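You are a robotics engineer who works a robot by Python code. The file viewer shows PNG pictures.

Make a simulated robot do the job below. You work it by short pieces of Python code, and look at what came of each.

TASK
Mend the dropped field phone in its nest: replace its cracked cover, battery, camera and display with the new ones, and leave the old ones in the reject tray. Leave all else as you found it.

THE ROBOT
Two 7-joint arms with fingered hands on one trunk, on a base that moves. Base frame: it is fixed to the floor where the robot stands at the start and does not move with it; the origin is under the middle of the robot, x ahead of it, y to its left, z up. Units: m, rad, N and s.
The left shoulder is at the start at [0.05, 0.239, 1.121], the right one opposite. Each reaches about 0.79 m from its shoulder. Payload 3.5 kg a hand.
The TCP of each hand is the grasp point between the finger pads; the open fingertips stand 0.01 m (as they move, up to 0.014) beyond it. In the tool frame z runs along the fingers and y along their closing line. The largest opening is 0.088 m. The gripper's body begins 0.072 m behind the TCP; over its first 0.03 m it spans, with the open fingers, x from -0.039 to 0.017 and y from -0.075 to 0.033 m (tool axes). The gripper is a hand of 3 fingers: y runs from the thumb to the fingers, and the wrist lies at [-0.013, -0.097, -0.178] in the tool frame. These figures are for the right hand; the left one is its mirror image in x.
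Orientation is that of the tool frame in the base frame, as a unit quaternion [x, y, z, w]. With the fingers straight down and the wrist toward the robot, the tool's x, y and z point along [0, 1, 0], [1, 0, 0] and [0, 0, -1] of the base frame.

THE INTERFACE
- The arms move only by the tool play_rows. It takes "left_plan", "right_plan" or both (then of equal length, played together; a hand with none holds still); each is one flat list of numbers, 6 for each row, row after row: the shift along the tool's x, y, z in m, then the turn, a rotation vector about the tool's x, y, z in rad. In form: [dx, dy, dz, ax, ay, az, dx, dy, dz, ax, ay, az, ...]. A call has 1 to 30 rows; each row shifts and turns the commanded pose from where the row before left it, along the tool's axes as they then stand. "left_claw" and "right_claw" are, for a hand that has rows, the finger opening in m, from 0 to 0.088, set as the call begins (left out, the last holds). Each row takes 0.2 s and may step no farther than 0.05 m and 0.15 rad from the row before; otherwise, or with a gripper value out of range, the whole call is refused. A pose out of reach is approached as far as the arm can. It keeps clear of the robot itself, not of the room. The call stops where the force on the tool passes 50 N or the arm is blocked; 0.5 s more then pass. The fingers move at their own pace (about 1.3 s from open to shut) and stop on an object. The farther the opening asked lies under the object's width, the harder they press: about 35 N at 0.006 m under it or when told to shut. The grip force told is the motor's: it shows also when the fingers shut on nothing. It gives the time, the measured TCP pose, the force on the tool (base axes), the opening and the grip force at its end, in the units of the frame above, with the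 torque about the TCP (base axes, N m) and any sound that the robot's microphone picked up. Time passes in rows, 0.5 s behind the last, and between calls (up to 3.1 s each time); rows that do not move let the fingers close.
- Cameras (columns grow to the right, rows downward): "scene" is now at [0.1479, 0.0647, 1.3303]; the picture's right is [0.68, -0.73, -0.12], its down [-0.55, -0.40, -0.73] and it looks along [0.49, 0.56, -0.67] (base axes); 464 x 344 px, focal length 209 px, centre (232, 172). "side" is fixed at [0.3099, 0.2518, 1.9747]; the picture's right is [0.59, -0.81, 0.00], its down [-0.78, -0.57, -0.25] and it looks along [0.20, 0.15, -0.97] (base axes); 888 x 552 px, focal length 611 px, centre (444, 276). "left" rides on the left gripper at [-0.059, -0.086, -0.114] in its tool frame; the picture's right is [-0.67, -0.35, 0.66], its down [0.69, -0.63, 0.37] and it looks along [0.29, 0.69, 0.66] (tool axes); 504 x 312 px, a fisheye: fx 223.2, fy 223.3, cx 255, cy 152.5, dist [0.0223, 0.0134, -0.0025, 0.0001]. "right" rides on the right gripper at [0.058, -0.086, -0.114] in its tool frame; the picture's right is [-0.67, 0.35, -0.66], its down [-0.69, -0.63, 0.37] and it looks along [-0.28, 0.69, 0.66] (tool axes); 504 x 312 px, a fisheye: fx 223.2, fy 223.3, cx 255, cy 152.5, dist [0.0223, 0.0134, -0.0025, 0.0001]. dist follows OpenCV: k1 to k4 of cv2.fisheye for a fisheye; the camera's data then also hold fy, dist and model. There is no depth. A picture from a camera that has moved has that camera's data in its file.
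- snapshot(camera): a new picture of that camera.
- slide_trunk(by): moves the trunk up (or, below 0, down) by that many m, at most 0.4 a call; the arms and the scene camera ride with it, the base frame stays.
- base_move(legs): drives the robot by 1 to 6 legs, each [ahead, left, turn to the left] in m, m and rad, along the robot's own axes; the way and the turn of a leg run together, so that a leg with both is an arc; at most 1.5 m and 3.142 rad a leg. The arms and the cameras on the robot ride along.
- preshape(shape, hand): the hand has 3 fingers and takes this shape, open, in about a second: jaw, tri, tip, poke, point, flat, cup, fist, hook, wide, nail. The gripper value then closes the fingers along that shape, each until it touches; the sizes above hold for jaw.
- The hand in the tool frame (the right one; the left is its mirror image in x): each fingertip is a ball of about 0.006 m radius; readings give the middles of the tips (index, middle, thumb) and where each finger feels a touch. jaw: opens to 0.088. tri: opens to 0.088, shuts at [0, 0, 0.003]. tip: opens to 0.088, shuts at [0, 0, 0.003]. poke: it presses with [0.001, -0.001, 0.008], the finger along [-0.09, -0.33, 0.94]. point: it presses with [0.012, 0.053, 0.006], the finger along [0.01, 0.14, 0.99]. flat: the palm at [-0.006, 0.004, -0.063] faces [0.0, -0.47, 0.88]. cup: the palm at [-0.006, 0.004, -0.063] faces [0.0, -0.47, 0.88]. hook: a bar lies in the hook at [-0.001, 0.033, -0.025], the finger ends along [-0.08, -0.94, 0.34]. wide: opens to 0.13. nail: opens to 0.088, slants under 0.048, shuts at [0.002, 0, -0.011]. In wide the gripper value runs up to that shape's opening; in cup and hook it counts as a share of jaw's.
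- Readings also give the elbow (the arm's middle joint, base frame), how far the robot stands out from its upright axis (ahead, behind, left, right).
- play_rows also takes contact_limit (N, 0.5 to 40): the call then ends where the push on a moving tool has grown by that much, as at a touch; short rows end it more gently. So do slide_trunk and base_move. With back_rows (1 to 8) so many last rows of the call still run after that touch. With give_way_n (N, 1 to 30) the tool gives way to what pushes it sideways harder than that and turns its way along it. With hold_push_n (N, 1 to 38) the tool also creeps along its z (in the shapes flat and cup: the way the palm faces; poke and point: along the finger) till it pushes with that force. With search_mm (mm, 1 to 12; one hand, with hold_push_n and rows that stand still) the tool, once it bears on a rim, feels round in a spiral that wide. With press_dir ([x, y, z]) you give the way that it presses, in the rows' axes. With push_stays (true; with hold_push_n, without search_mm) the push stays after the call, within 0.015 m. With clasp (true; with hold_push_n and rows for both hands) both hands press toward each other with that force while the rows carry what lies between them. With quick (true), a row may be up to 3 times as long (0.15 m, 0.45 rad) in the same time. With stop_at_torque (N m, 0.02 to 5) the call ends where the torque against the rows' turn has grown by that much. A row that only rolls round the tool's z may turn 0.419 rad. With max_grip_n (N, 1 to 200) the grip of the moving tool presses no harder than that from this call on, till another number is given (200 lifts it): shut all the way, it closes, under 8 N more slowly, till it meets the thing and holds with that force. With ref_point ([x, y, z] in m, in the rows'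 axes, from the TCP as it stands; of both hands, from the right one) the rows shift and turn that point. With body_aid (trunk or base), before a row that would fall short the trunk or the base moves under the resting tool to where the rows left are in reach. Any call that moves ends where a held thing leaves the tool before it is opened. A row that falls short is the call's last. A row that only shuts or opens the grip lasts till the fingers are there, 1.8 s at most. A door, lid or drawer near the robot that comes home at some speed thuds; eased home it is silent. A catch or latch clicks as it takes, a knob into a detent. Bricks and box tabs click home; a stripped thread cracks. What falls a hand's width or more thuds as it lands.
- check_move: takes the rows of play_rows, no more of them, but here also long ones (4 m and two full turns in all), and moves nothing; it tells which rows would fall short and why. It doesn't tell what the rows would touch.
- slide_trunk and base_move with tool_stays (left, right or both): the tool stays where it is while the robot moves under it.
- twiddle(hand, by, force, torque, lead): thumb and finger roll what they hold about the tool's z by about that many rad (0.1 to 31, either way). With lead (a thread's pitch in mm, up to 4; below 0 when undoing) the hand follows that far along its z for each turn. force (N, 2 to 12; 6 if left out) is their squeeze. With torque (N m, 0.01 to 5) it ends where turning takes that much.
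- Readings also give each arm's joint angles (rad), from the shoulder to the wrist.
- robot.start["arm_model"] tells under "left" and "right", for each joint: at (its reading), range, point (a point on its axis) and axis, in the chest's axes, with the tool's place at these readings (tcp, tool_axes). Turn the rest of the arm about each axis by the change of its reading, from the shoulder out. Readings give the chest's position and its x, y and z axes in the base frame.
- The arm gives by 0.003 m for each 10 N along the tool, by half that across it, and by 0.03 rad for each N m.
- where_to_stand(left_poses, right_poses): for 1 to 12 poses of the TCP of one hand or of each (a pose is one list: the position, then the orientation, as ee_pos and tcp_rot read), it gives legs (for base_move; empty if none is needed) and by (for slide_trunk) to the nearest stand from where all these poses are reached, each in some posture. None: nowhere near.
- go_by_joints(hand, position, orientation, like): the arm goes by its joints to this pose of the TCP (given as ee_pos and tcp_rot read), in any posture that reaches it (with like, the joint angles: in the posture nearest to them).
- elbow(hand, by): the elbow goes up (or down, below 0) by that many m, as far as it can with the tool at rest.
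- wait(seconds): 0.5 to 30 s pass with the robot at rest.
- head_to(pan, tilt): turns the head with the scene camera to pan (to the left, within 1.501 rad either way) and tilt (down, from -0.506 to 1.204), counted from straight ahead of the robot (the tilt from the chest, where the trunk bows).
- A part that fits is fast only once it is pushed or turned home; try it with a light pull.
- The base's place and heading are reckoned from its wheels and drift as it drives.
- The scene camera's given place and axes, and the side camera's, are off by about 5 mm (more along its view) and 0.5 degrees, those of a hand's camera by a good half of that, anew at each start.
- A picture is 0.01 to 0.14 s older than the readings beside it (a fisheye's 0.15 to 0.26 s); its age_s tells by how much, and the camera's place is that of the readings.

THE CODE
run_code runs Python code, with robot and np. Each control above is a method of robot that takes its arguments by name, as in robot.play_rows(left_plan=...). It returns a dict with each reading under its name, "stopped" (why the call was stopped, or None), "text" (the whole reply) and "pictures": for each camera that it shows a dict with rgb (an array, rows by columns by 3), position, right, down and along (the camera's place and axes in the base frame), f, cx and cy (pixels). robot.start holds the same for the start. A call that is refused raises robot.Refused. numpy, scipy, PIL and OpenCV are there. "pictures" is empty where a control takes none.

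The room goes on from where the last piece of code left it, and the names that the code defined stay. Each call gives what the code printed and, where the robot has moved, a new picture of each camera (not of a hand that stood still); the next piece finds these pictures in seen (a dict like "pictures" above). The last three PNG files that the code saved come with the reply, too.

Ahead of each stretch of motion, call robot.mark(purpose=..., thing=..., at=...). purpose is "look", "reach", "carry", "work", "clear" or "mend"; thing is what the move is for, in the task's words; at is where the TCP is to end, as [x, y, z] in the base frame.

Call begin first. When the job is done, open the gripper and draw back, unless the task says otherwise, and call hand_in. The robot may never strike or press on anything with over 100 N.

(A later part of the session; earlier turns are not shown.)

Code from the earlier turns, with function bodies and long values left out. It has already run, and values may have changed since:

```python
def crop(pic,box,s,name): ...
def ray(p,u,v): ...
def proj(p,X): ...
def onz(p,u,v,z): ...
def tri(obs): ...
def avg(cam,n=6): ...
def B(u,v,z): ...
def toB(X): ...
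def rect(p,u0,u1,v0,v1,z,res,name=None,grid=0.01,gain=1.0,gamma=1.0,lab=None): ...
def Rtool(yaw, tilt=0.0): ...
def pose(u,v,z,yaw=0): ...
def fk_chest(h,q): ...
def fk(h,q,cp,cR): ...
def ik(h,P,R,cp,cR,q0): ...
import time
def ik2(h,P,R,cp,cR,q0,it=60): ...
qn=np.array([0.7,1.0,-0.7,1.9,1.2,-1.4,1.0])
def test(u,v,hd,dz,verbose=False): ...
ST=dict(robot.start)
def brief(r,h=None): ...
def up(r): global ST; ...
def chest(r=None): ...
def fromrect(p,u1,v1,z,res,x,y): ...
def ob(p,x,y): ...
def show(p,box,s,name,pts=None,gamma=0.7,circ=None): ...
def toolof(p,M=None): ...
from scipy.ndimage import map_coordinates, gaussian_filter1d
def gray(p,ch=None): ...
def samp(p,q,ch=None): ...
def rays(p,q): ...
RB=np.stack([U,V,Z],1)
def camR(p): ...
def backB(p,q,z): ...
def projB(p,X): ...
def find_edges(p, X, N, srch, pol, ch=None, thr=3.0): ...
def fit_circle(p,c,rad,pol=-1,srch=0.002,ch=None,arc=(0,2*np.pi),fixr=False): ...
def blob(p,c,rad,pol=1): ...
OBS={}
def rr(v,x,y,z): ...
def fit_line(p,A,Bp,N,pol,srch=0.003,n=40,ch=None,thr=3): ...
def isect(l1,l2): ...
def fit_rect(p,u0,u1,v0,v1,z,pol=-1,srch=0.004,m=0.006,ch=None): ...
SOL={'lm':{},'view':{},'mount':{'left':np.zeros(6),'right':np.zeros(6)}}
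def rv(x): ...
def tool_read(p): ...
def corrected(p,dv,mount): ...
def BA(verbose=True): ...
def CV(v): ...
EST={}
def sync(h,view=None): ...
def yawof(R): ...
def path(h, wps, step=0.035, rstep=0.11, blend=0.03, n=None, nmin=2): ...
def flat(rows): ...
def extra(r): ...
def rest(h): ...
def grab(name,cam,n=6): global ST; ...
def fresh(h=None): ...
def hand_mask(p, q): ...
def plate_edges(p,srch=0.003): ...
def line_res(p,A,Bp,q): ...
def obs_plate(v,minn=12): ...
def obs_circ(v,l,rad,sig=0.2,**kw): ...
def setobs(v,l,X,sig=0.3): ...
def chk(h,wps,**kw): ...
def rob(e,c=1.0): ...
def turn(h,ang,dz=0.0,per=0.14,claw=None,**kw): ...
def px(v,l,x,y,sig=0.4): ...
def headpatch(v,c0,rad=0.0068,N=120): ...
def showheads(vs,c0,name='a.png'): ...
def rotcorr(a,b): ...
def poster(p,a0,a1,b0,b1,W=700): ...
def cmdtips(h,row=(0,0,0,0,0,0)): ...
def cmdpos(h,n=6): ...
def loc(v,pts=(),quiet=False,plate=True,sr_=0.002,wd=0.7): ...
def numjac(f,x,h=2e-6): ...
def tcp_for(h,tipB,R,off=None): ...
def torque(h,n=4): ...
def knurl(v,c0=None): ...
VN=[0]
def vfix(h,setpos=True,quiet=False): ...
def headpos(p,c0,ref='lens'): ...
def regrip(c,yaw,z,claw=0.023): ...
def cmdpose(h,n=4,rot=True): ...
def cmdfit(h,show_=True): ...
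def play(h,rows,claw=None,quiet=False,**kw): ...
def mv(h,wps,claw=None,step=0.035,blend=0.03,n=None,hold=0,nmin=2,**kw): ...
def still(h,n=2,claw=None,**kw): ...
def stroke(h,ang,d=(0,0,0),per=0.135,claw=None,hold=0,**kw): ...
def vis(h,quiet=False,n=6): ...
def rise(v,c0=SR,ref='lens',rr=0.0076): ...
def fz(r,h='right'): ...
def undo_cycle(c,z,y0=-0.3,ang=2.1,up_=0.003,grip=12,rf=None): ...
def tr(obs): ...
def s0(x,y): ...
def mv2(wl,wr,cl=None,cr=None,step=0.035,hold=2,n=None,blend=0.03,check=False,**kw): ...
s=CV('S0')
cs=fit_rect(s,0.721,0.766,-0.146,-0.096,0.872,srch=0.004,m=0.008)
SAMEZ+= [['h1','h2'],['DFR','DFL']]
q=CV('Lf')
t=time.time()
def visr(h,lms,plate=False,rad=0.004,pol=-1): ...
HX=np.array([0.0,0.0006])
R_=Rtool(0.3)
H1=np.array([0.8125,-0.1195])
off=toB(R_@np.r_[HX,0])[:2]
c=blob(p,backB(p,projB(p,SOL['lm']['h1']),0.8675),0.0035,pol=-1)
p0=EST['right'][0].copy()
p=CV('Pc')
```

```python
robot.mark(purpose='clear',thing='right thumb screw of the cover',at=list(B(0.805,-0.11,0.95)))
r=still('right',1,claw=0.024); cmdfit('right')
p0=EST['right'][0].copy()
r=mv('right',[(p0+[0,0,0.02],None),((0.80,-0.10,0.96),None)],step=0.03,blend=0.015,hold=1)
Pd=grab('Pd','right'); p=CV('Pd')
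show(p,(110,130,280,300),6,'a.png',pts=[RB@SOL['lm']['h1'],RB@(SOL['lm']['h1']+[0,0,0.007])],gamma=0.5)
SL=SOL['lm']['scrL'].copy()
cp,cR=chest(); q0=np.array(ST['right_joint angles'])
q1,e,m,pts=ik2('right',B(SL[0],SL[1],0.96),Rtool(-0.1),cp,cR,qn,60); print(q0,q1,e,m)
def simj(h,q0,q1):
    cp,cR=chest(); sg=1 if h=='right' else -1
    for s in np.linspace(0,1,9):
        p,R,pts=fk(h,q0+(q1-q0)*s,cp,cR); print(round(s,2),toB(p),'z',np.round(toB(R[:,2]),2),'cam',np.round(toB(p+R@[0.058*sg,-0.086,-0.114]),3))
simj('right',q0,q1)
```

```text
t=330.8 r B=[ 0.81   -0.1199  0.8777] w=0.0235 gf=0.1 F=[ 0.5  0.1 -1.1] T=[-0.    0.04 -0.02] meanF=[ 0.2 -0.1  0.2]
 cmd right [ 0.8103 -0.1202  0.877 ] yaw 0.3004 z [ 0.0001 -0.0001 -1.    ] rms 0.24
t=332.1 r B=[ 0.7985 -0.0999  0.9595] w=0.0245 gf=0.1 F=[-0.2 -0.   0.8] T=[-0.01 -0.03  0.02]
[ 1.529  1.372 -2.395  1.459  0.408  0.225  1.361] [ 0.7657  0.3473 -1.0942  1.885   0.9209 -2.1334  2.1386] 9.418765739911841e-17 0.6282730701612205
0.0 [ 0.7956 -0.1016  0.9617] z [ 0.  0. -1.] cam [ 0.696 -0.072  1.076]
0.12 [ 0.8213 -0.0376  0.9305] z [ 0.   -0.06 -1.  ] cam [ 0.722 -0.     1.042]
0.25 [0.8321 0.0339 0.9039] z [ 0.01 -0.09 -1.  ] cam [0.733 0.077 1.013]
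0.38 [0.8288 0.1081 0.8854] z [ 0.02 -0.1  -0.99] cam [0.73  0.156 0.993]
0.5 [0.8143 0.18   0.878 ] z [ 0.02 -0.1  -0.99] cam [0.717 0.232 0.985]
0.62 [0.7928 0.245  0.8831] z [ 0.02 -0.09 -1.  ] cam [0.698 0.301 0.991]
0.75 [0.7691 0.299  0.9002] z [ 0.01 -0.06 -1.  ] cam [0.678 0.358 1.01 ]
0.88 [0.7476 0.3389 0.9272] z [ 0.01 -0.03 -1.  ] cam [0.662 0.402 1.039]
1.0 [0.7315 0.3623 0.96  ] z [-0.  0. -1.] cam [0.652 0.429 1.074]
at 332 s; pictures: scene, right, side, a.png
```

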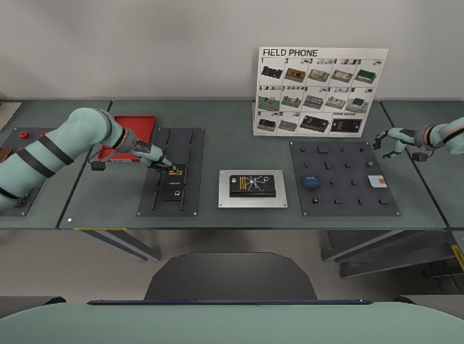

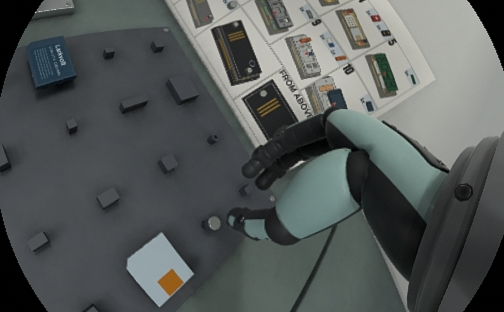

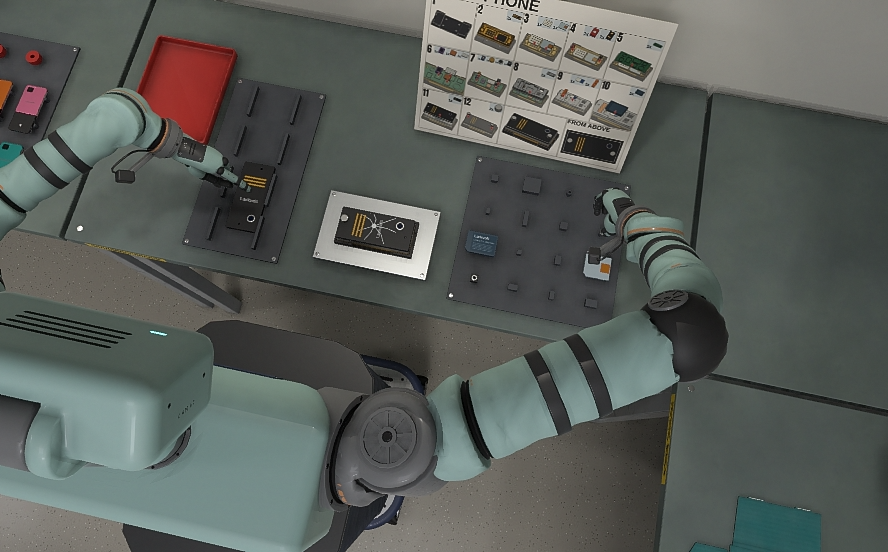

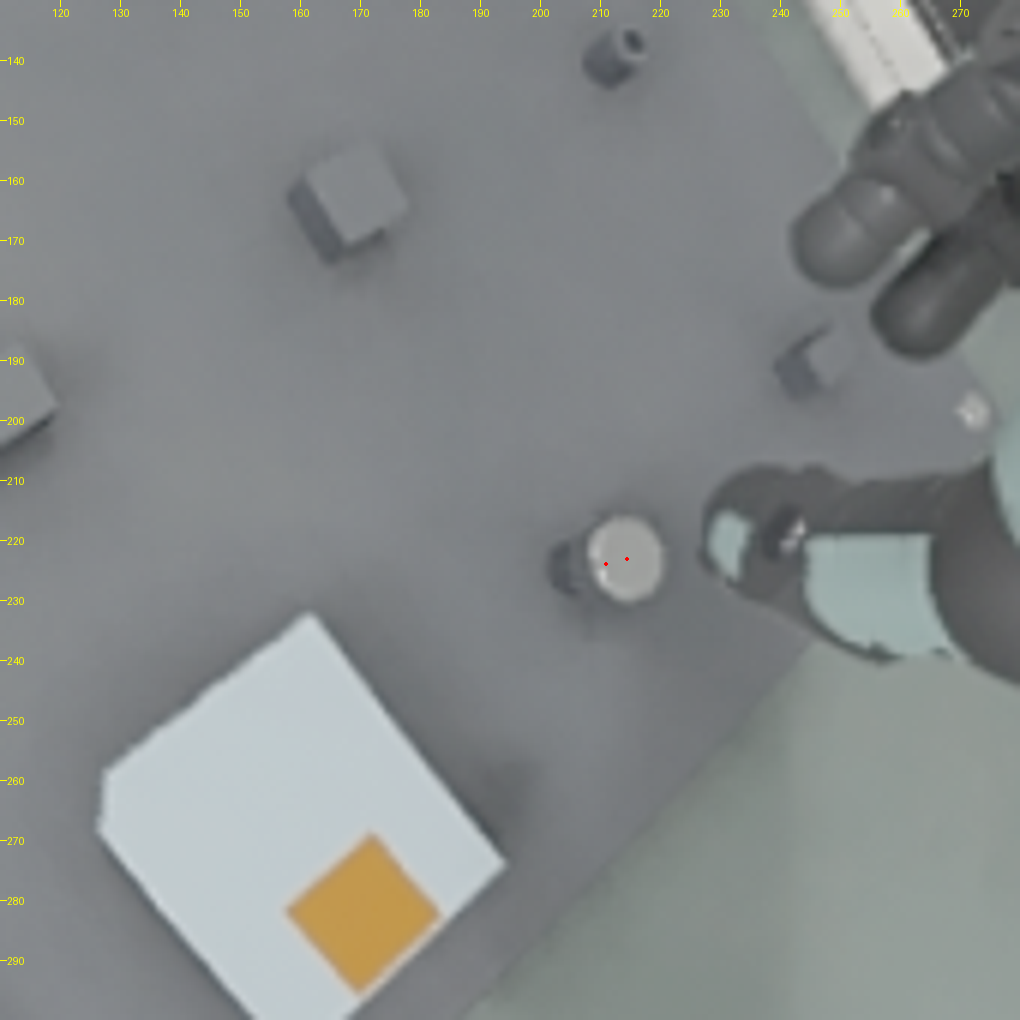

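```python
robot.mark(purpose='reach',thing='left thumb screw of the cover',at=list(RB@(SL+[0,0,0.001])))
print(toB(ST['right_elbow']))
r=up(robot.elbow(hand='right',by=-0.16)); print(r['right_joint angles'],toB(r['right_elbow']),r['stopped']); cmdfit('right')
wp=[((0.74,0.30,0.945),Rtool(-0.1)),((SL[0],SL[1],0.916),Rtool(-0.2))]
chk('right',wp,step=0.04)
r=mv('right',wp,step=0.04,hold=3); print(r['right_joint angles']); cmdfit('right')
p=vis('right')
c,rad,e,n=fit_circle(p,SL,0.0068,srch=0.002,fixr=True); print(c,e)
show(p,(190,130,300,250),9,'a.png',pts=[RB@SL],gamma=0.45)
```

```text
[ 0.526  -0.1135  1.3576]
[0.649, 1.45, -1.079, 1.466, -1.487, 0.529, 2.695] [ 0.4519 -0.1473  1.2708] None
 cmd right [ 0.7999 -0.1     0.9603] yaw 0.3002 z [-0.0003 -0.0003 -1.    ] rms 0.22
every row is in reach
right fingertips at the last pose, as now bent (base frame): [[0.535, 0.642, 0.913], [0.538, 0.627, 0.913], [0.501, 0.626, 0.914]]
t=340.0 r B=[0.7326 0.3643 0.9139] w=0.0245 gf=0.1 F=[-0.9  0.1  0.1] T=[-0.02 -0.    0.01] meanF=[-0.1 -0.1 -0.2]
[1.44, 0.353, -1.887, 1.777, 1.162, -1.613, 2.724]
 cmd right [0.7316 0.3623 0.9154] yaw -0.2003 z [ 0.     -0.0006 -1.    ] rms 0.26
Rv22 n [16, 14, 12, 50] res [-0.01, -0.02, -0.07, 0.01] dv [-0.03  2.16  0.61] [-0.9 -0.5 -4. ] TCP [0.7327 0.3661 0.9149] yaw -0.2009 z [ 0.     -0.0042 -1.    ]
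   err vs cmd [ 1.   3.8 -0.6]
[0.7315 0.3628 0.9036] 0.265096364073035
at 340 s; pictures: scene, right, side, a.png
```

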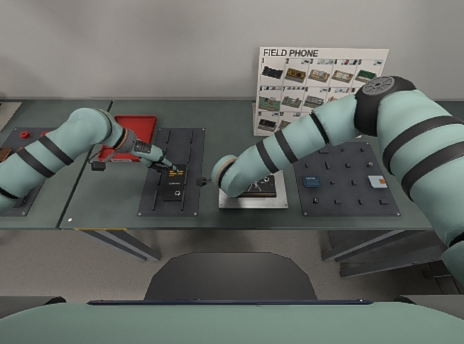

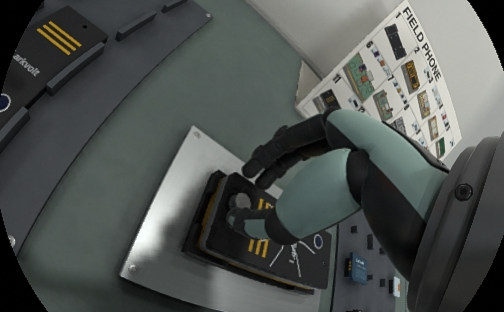

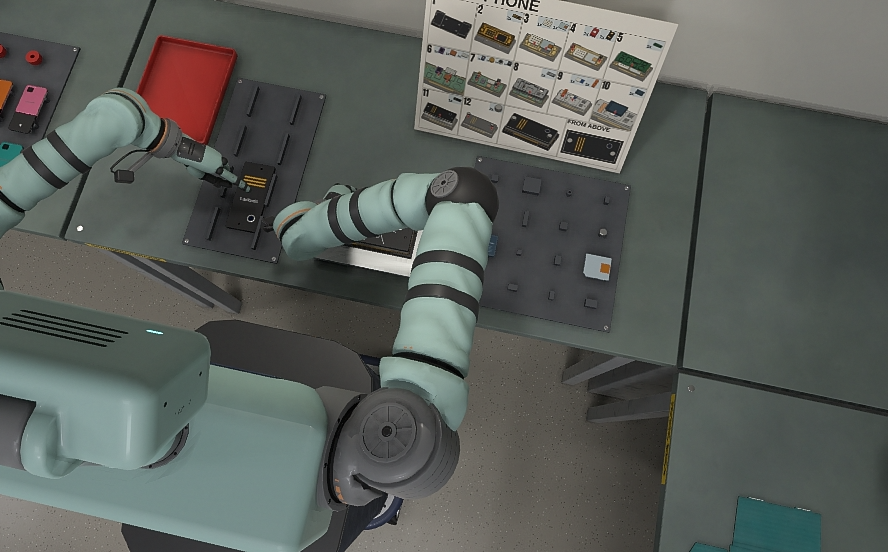

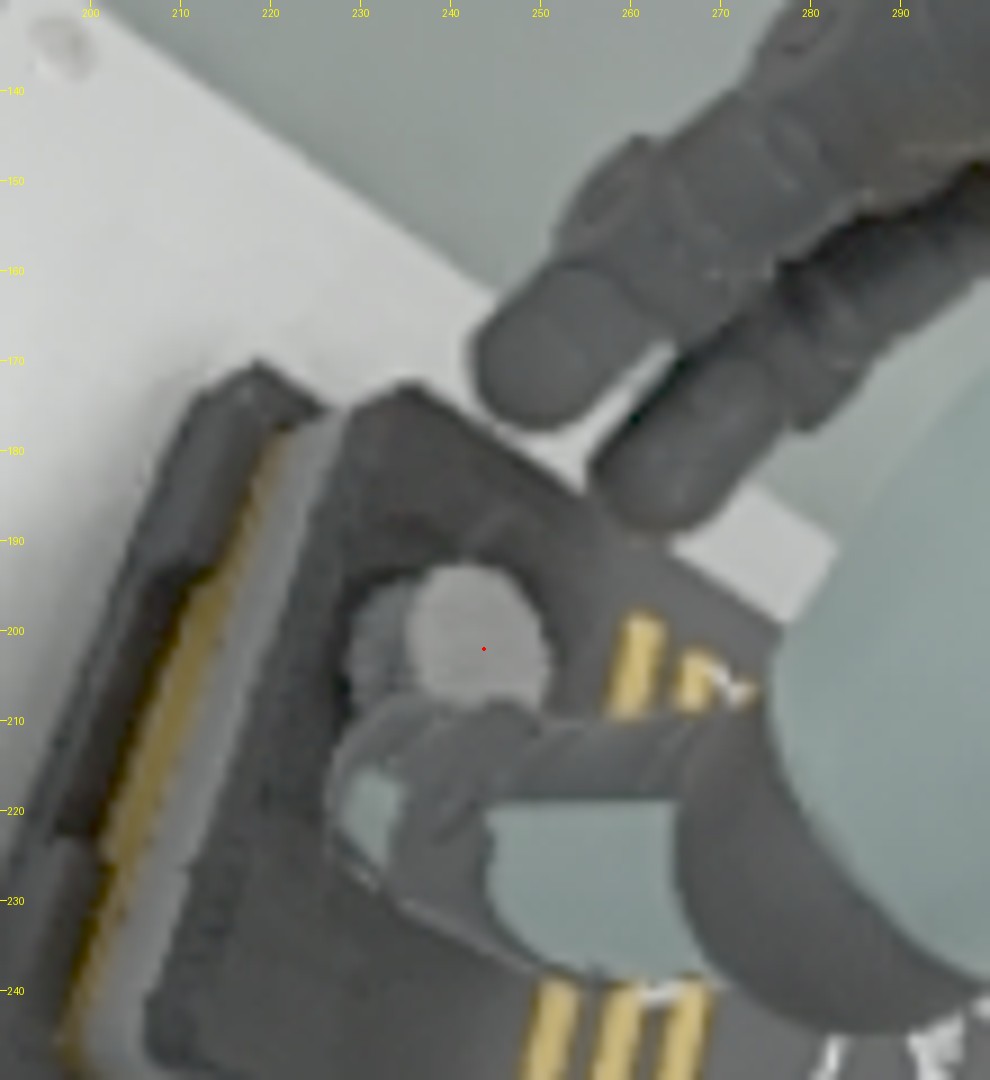

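```python
print(toB(ST['right_elbow']))
r=up(robot.elbow(hand='right',by=-0.13)); print(r['right_joint angles'],toB(r['right_elbow']),r['stopped'],toB(r['right_ee_pos'])); cmdfit('right')
p=vis('right')
c,rad,e,n=fit_circle(p,SL,0.0068,srch=0.002,fixr=True,arc=(1.0,4.0)); print(c,e)
show(p,(190,130,300,250),9,'a.png',pts=[RB@SL],gamma=0.45)
```

```text
[0.6593 0.1357 1.2605]
[0.944, 0.386, -1.377, 1.777, 0.974, -1.983, 2.409] [0.6048 0.0844 1.1318] None [0.7326 0.364  0.9141]
 cmd right [0.7317 0.3622 0.9158] yaw -0.2003 z [-0.     -0.0006 -1.    ] rms 0.27
Rv23 n [16, 14, 13, 50] res [-0.06, 0.09, -0.06, -0.03] dv [ 0.17  0.72 -0.57] [-1.2  0.3 -3. ] TCP [0.7331 0.3643 0.9145] yaw -0.2007 z [-0.0022 -0.007  -1.    ]
   err vs cmd [ 1.4  2.1 -1.3]
[0.7327 0.3631 0.9036] 0.4211983291957954
at 341 s; pictures: scene, side, a.png
```

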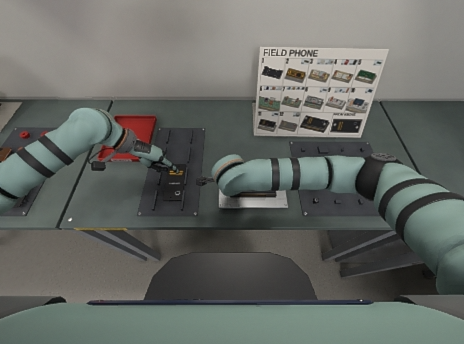

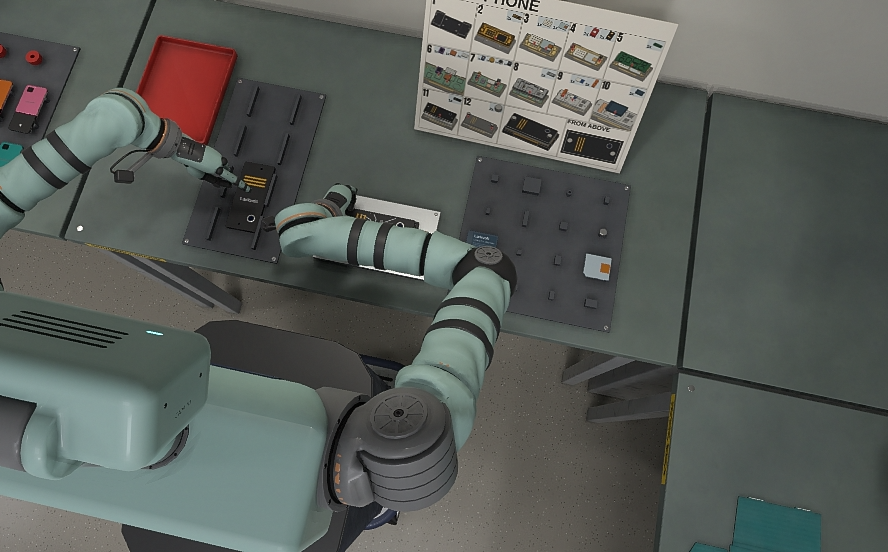

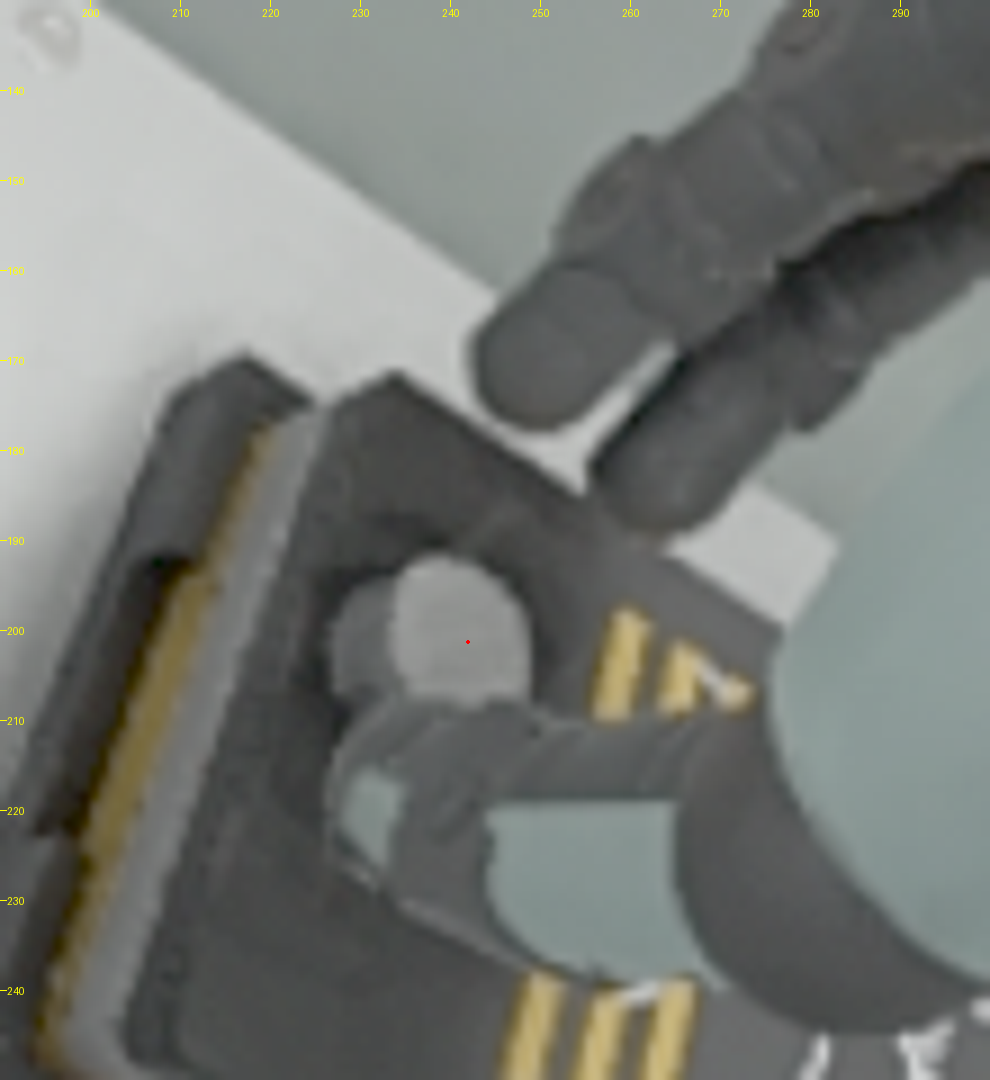

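```python
def headc(p,c0):
    y=yawof(p['tR']); c,rad,e,n=fit_circle(p,c0,0.0068,srch=0.0022,fixr=True,arc=(y-1.9,y+2.1)); return c,e
c,e=headc(p,SL); print(c,e)
SLc=np.array([0.7316,0.3628,SL[2]])
robot.mark(purpose='work',thing='left thumb screw of the cover',at=list(RB@(SL+[0,0,0.001])))
r=mv('right',((0.7308,0.3618,0.9068),None),n=3,hold=2)
p=vis('right'); c,e=headc(p,SL); print(c,e)
d=c[:2]-toB(p['tp'])[:2]; print(d)
r=mv('right',(np.r_[EST['right'][0][:2]+0.8*d,0.9055],None),n=1,hold=2,hold_push_n=4)
r=still('right',3,claw=0.0,max_grip_n=7,hold_push_n=4)
r=still('right',2,max_grip_n=22,hold_push_n=5)
p=vis('right')
show(p,(200,150,290,240),10,'a.png',pts=[RB@SL],gamma=0.45)
```

```text
[0.7311 0.3628 0.9036] 0.2296943328778979
t=342.2 r B=[0.7307 0.3629 0.9064] w=0.0245 gf=0.0 F=[-0.6  0.5 -0.3] T=[ 0.04  0.05 -0.01] meanF=[ 0.5  0.1 -0.3]
Rv24 n [15, 14, 11, 50] res [-0.04, 0.04, 0.0, -0.03] dv [ 1.05 -0.65 -0.51] [-0.5 -0.6 -3.1] TCP [0.7321 0.3626 0.9054] yaw -0.2021 z [-0.0008 -0.0052 -1.    ]
   err vs cmd [ 1.3  0.8 -1.4]
[0.7316 0.3626 0.9036] 0.13524427522950244
[-0.0004 -0.0001]
t=343.0 r B=[0.7318 0.3622 0.905 ] w=0.0246 gf=0.2 F=[ 1.2 -0.2  5.9] T=[ 0.02 -0.04 -0.01] meanF=[ 0.9 -0.   5.6]
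    right_touch: [[0.0075, 0.0192, 0.0104], [-0.0104, 0.0175, 0.0094], [0.0033, -0.0214, 0.0099]] tips [[0.0082, 0.0175, 0.0028], [-0.0073, 0.018, 0.0028], [0.0, -0.0179, 0.0018]]
 cmd right [0.7303 0.363  0.9029] yaw -0.2005 z [ 0.     -0.0001 -1.    ] rms 0.26
t=344.1 r B=[0.7304 0.3631 0.9055] w=0.0074 gf=6.8 F=[ 1.6 -1.5  4.1] T=[-0.03 -0.01 -0.02] meanF=[ 1.9 -0.5  5. ]
    right_touch: [[0.0054, 0.0066, 0.008], [-0.0038, 0.0048, 0.0037], -] tips [[0.007, 0.0069, 0.0038], [-0.0071, 0.0091, 0.0042], [0.0, -0.0142, 0.0013]]
 cmd right [0.7301 0.3631 0.9039] yaw -0.2003 z [-0.  0. -1.] rms 0.26
t=345.0 r B=[0.7309 0.3606 0.9039] w=0.0052 gf=21.9 F=[ 1.2 -4.2  7.2] T=[-0.08 -0.12 -0.01] meanF=[ 0.9 -1.2  4.2]
    right_touch: [[0.0061, 0.0064, 0.0057], [-0.0033, 0.0045, 0.0076], [0.002, -0.0085, 0.0018]] tips [[0.0062, 0.008, 0.0032], [-0.006, 0.0073, 0.0034], [0.0013, -0.0115, 0.0021]]
 cmd right [0.7302 0.363  0.9028] yaw -0.2006 z [ 0.0001  0.     -1.    ] rms 0.23
Rv25 n [16, 14, 10, 50] res [-0.04, -0.0, -0.05, -0.02] dv [0.52 0.15 0.39] [-0.5 -0.6 -2.9] TCP [0.7319 0.3611 0.9043] yaw -0.2024 z [ 0.0033 -0.0066 -1.    ]
   err vs cmd [ 1.7 -1.9  1.4]
at 345 s; pictures: scene, right, side, a.png
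```

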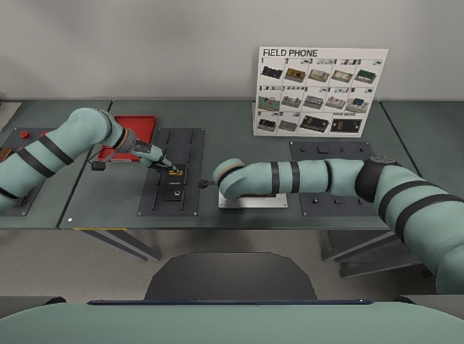

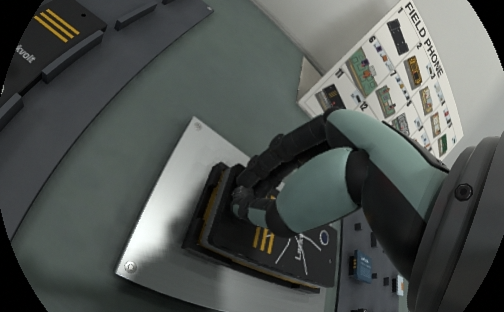

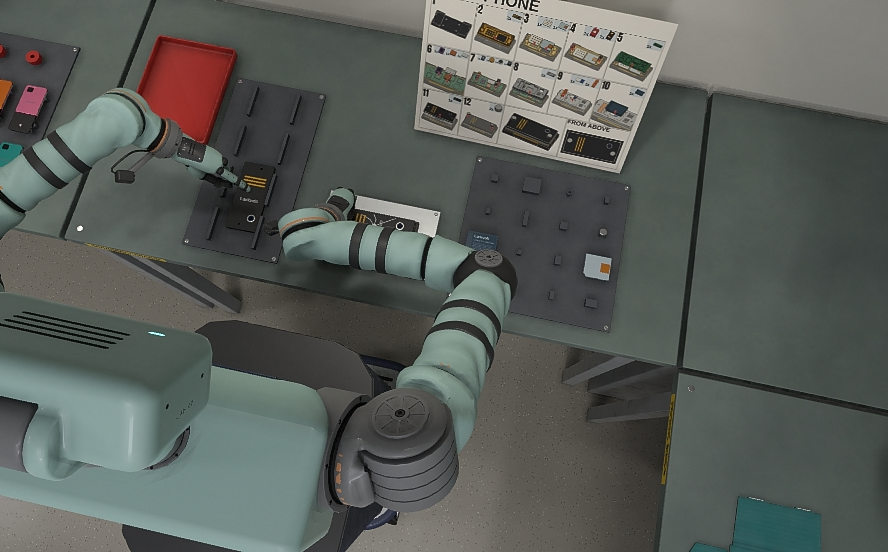

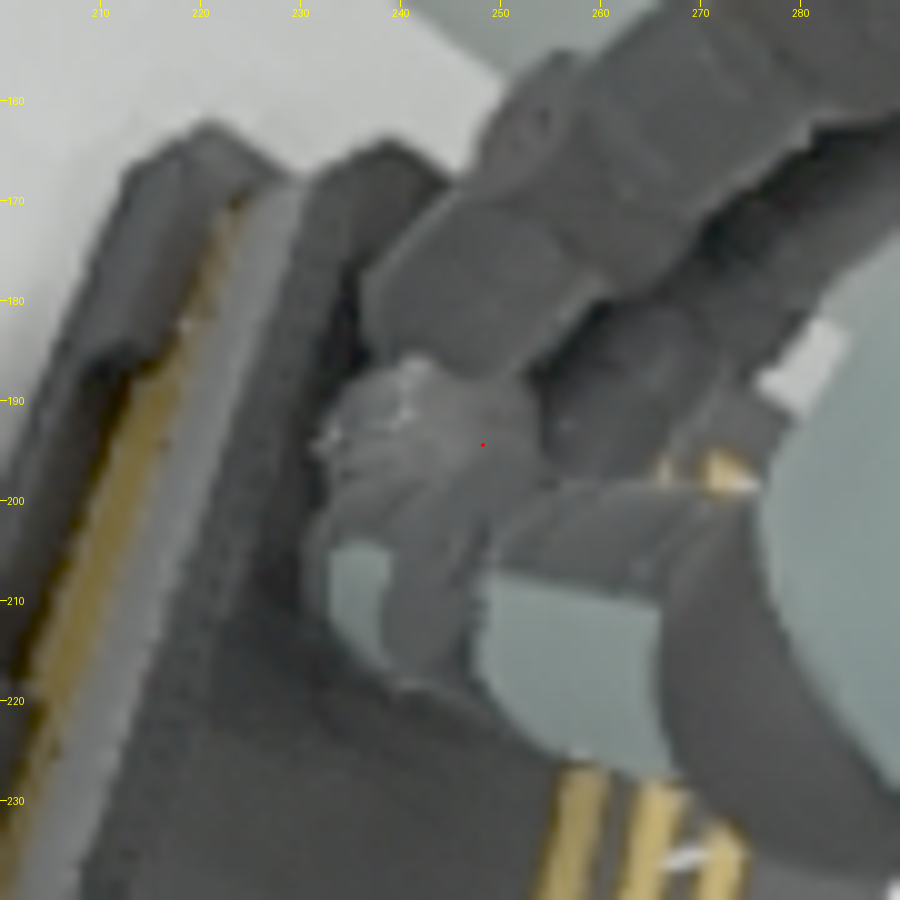

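```python
r=stroke('right',0.9,d=(0.0003,-0.0003,0),per=0.06,hold_push_n=5)
torque('right',2)
p=vis('right')
show(p,(200,150,290,240),10,'a.png',pts=[RB@SL],gamma=0.45)
```

```text
t=349.0 r B=[0.7331 0.3661 0.9043] w=0.0000 gf=22.1 F=[8.9 8.2 4.7] T=[-0.01 -0.05  0.  ]
    right_touch: [[0.0055, -0.0009, 0.0022], -, -] tips [[0.0068, 0.0002, 0.0013], [-0.0073, 0.0062, 0.004], [-0.0088, 0.0043, -0.0032]]
 cmd right [0.7303 0.363  0.9023] yaw 0.6985 z [-0.     -0.0006 -1.    ] rms 0.26
 T [-0.015 -0.07  -0.035] F [9.5 7.3 6.5] gf 21.7
Rv26 n [23, 10, 0, 50] res [0.02, 0.03, -0.0] dv [ 0.57 -0.07 -0.36] [-0.   1.1 -1.2] TCP [0.7343 0.3651 0.9057] yaw 0.6936 z [ 0.0015 -0.0006 -1.    ]
   err vs cmd [4.  2.1 3.4]
at 350 s; pictures: scene, right, side, a.png
```

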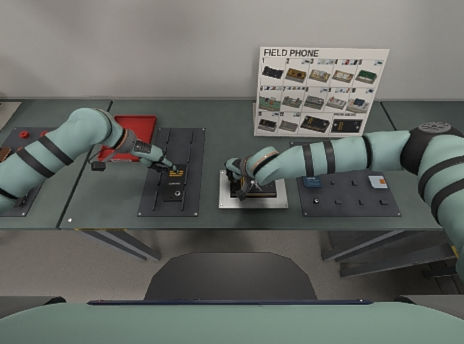

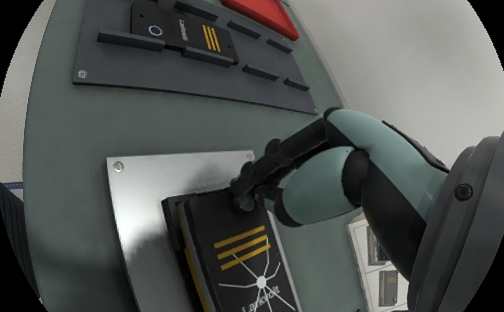

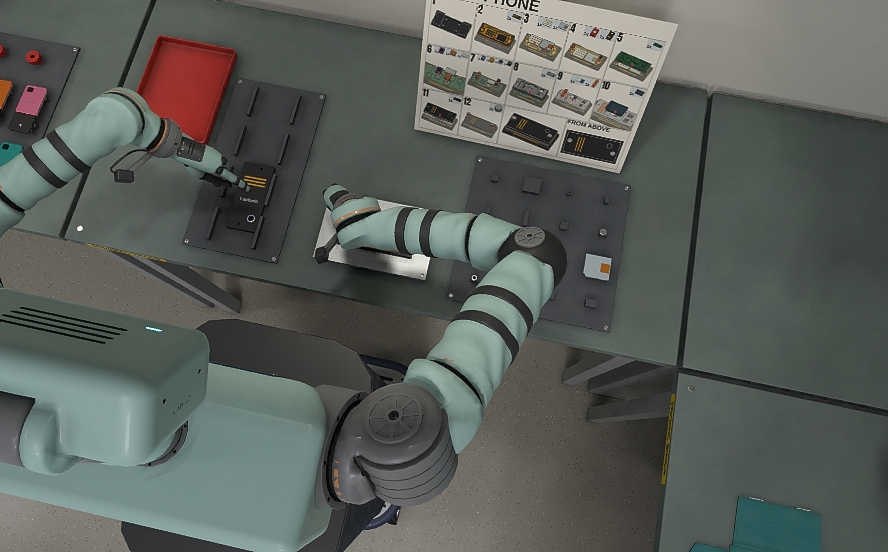

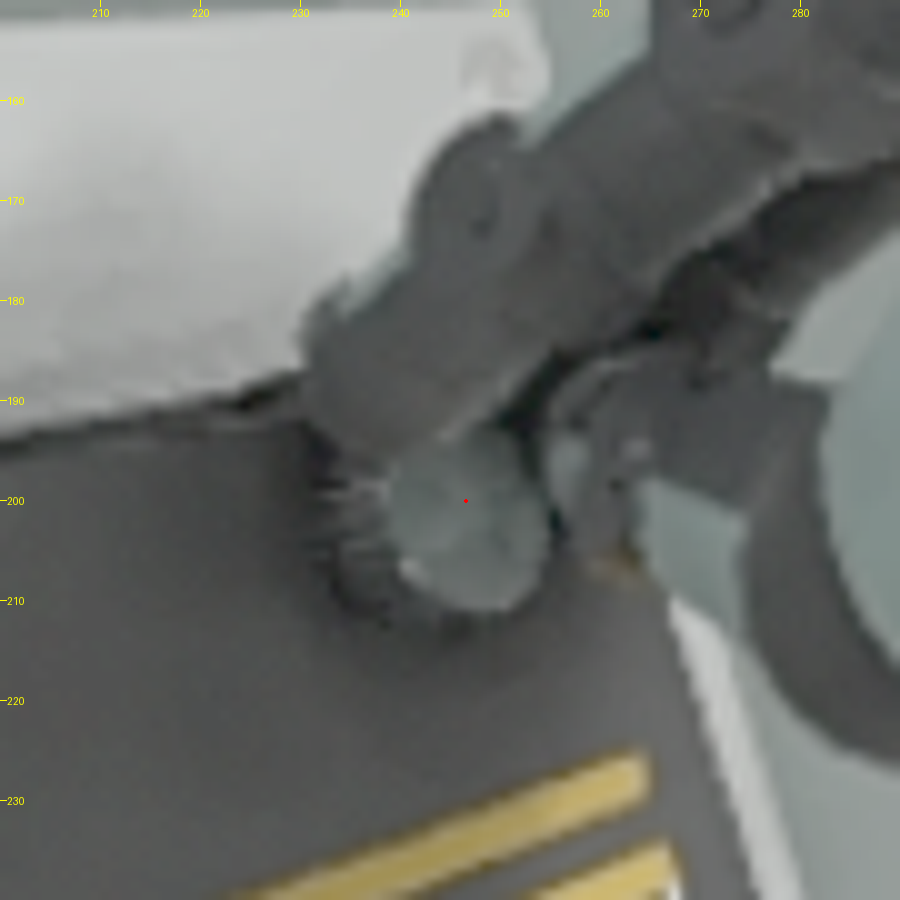

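```python
robot.mark(purpose='mend',thing='left thumb screw of the cover',at=list(RB@(SL+[0,0,0.001])))
r=still('right',2,claw=0.026); cmdfit('right')
r=mv('right',[((0.731,0.3625,0.9085),Rtool(0.5)),((0.7312,0.3628,0.9068),Rtool(0.0))],step=0.04,blend=0.005,hold=3); cmdfit('right')
p=vis('right'); c,e=headc(p,SL); print(c,e)
def kphase(v,c0):
    a,I=knurl(v,c0); m=I.mean(0); m=m-gaussian_filter1d(m,10); F=(m*np.hanning(len(a))*np.exp(-24j*a)).sum(); return round(abs(F)),round(float(np.angle(F)),2)
print([(v,kphase(v,SL)) for v in ('Rv22','Rv23','Rv24',p['name'],'R3','R4','Rr','R7')])
show(p,(200,150,290,240),10,'a.png',pts=[RB@SL],gamma=0.45)
```

```text
t=353.1 r B=[0.7342 0.3672 0.907 ] w=0.0251 gf=0.0 F=[-0.2  0.8 -0.3] T=[ 0.02  0.   -0.03] meanF=[1.2 2.1 2.2]
 cmd right [0.7302 0.3631 0.9022] yaw 0.6988 z [-0.     -0.0002 -1.    ] rms 0.24
t=355.6 r B=[0.7327 0.3622 0.9063] w=0.0241 gf=0.0 F=[ 0.5 -0.7  0.8] T=[ 0.03  0.01 -0.01] meanF=[-0.  -0.2 -0.2]
 cmd right [0.7314 0.3626 0.9069] yaw 0.0000 z [ 0.0001 -0.0001 -1.    ] rms 0.25
Rv27 n [16, 11, 3, 50] res [0.0, 0.0, 0.02, -0.01] dv [ 0.43  0.12 -0.34] [ 0.  -0.3 -4.3] TCP [0.7326 0.362  0.9063] yaw -0.0050 z [ 0.0028  0.0015 -1.0001]
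   err vs cmd [ 1.2 -0.6 -0.6]
[0.7318 0.3618 0.9036] 0.1226305945170804
[('Rv22', (30, 0.08)), ('Rv23', (4, -1.54)), ('Rv24', (39, 0.84)), ('Rv27', (63, 2.39)), ('R3', (73, 0.62)), ('R4', (56, 0.99)), ('Rr', (67, 0.97)), ('R7', (82, 0.81))]
at 356 s; pictures: scene, right, side, a.png
```

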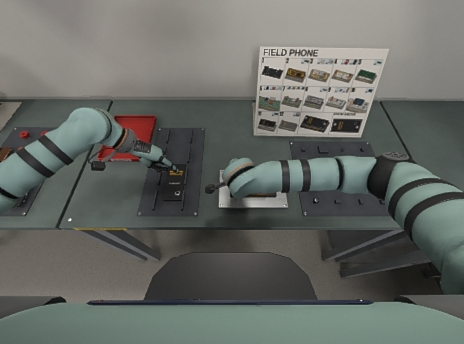

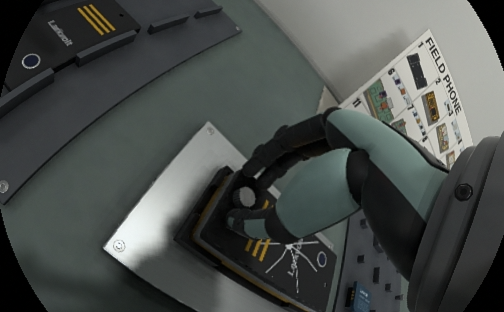

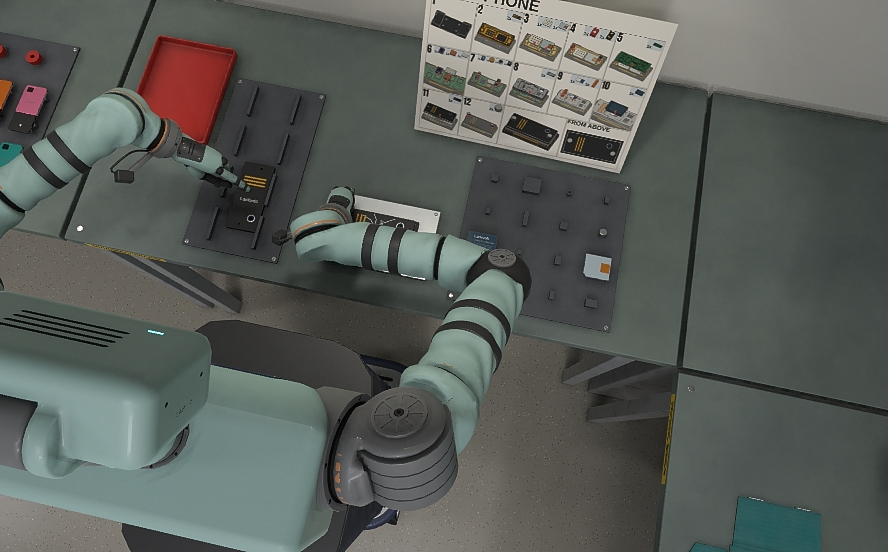

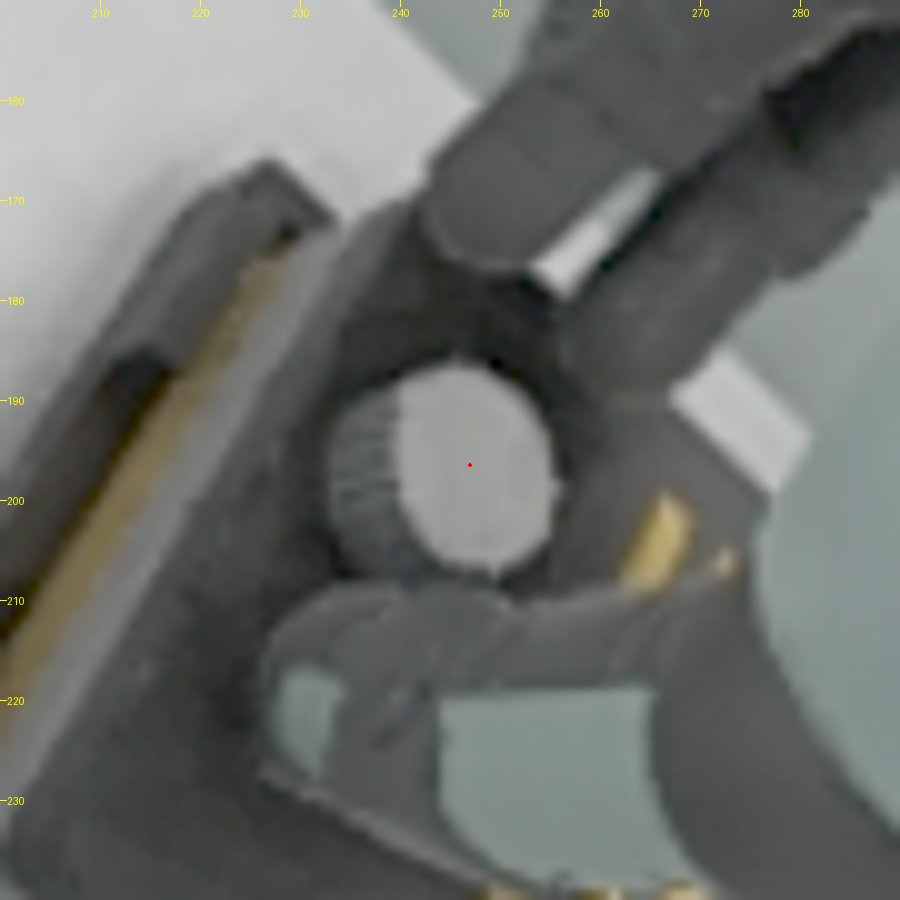

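```python
robot.mark(purpose='work',thing='left thumb screw of the cover',at=list(RB@(SL+[0,0,0.001])))
r=mv('right',((0.7306,0.3632,0.9054),None),n=1,hold=2,hold_push_n=3)
r=still('right',3,claw=0.002,max_grip_n=7,hold_push_n=3)
r=stroke('right',0.45,d=(0.0003,0.0005,0),per=0.05,hold_push_n=4,max_grip_n=19)
torque('right',2)
p=vis('right')
show(p,(200,150,290,240),10,'a.png',pts=[RB@SL],gamma=0.45)
```

```text
t=356.5 r B=[0.7306 0.3628 0.9053] w=0.0242 gf=0.1 F=[0.1 0.2 3.3] T=[ 0.01  0.05 -0.01] meanF=[ 0.3 -0.2  3.6]
    right_touch: [-, -, [0.0033, -0.0219, 0.0101]] tips [[0.008, 0.0191, 0.0036], [-0.0068, 0.0192, 0.003], [0.0002, -0.019, 0.0029]]
 cmd right [0.7303 0.3628 0.9037] yaw -0.0001 z [ 0.0001 -0.0007 -1.    ] rms 0.26
t=357.6 r B=[0.7306 0.3629 0.9049] w=0.0096 gf=6.8 F=[0.1 0.5 2.4] T=[ 0.01  0.01 -0.04] meanF=[-1.  -0.2  3.9]
    right_touch: [[0.0045, 0.0068, 0.006], [-0.0043, 0.006, 0.0027], [0.0006, -0.0095, 0.0046]] tips [[0.0075, 0.0076, 0.0026], [-0.007, 0.01, 0.0031], [-0.0002, -0.0104, 0.0014]]
 cmd right [0.7304 0.3626 0.9045] yaw 0.0001 z [ 0.0004 -0.0004 -1.    ] rms 0.24
t=360.1 r B=[0.7292 0.3635 0.9038] w=0.0058 gf=18.6 F=[-4.2  0.8  2.6] T=[ 0.    0.05 -0.04]
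    right_touch: [[0.0035, 0.0045, 0.0031], [-0.0074, 0.0068, 0.0041], [0.0013, -0.0061, 0.0031]] tips [[0.007, 0.0051, 0.0033], [-0.0108, 0.0096, 0.0029], [0.0009, -0.0084, 0.0005]]
 cmd right [0.7303 0.3631 0.9034] yaw 0.4492 z [-0.0001 -0.0004 -1.    ] rms 0.29
 T [ 0.012  0.039 -0.04 ] F [-4.2  1.   2.1] gf 18.7
Rv28 n [21, 17, 1, 50] res [-0.03, -0.02, 0.54, -0.04] dv [ 0.72 -0.08  0.02] [-0.7  0.6 -1.2] TCP [0.7299 0.364  0.9043] yaw 0.4422 z [-0.0059 -0.0019 -1.    ]
   err vs cmd [-0.4  1.   0.9]
at 361 s; pictures: scene, right, side, a.png
```

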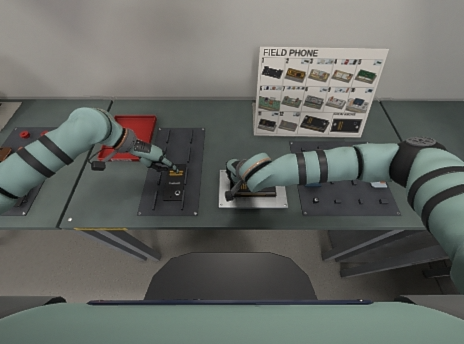

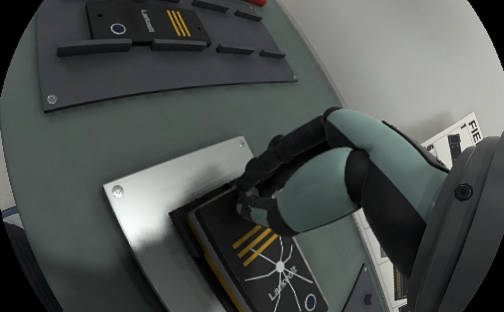

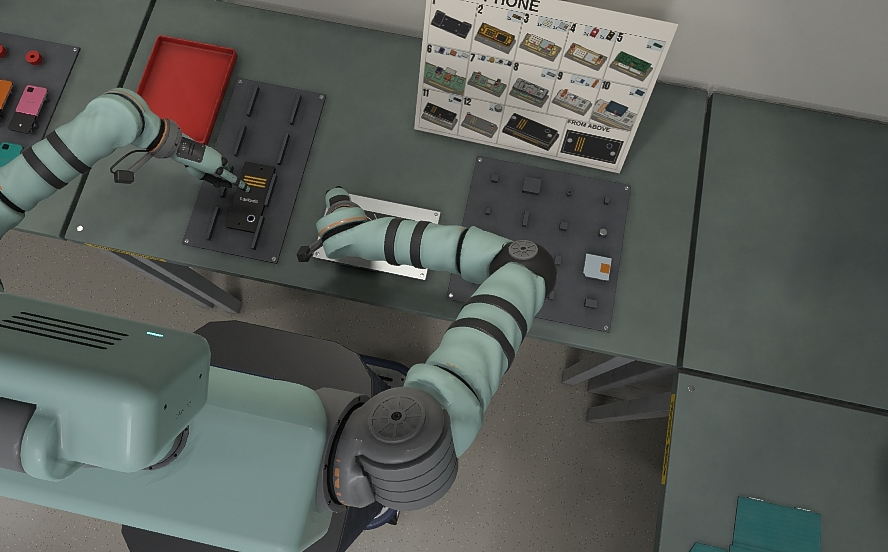

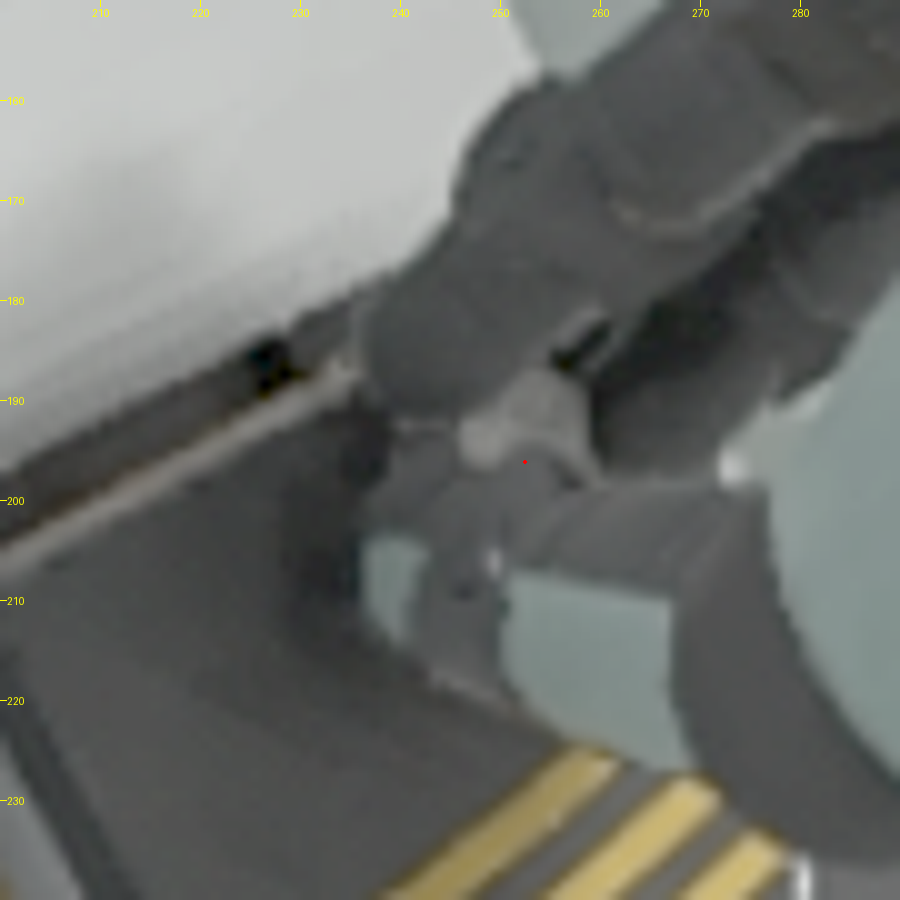

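```python
r=stroke('right',1.55,d=np.array([0.7316,0.3622,0.9052])-EST['right'][0],per=0.09,max_grip_n=14,hold=2)
p=vis('right'); print(r['right_joint angles'])
show(p,(200,150,290,240),10,'a.png',pts=[RB@SL],gamma=0.45)
```

```text
t=365.6 r B=[0.731  0.3611 0.9062] w=0.0066 gf=14.1 F=[-4.  -2.6  1.9] T=[ 0.03  0.03 -0.02] meanF=[-3.5 -1.8  1.6]
    right_touch: [[0.0054, 0.0035, 0.0036], [-0.0052, 0.0074, 0.0053], [-0.0009, -0.0062, 0.0018]] tips [[0.0074, 0.0054, 0.0029], [-0.0079, 0.0095, 0.0027], [-0.0018, -0.0094, 0.0019]]
Rv29 n [42, 8, 0, 19] res [-0.0, 0.06, 0.01] dv [-0.56  0.66 -0.37] [ 0.   0.4 -1.8] TCP [0.7303 0.3612 0.9055] yaw 1.9933 z [ 0.0007 -0.0017 -1.    ]
   err vs cmd [-1.3 -1.   0.3]
[1.721, 0.276, -2.461, 1.342, 0.265, 0.689, 0.714]
at 366 s; pictures: scene, right, side, a.png
```

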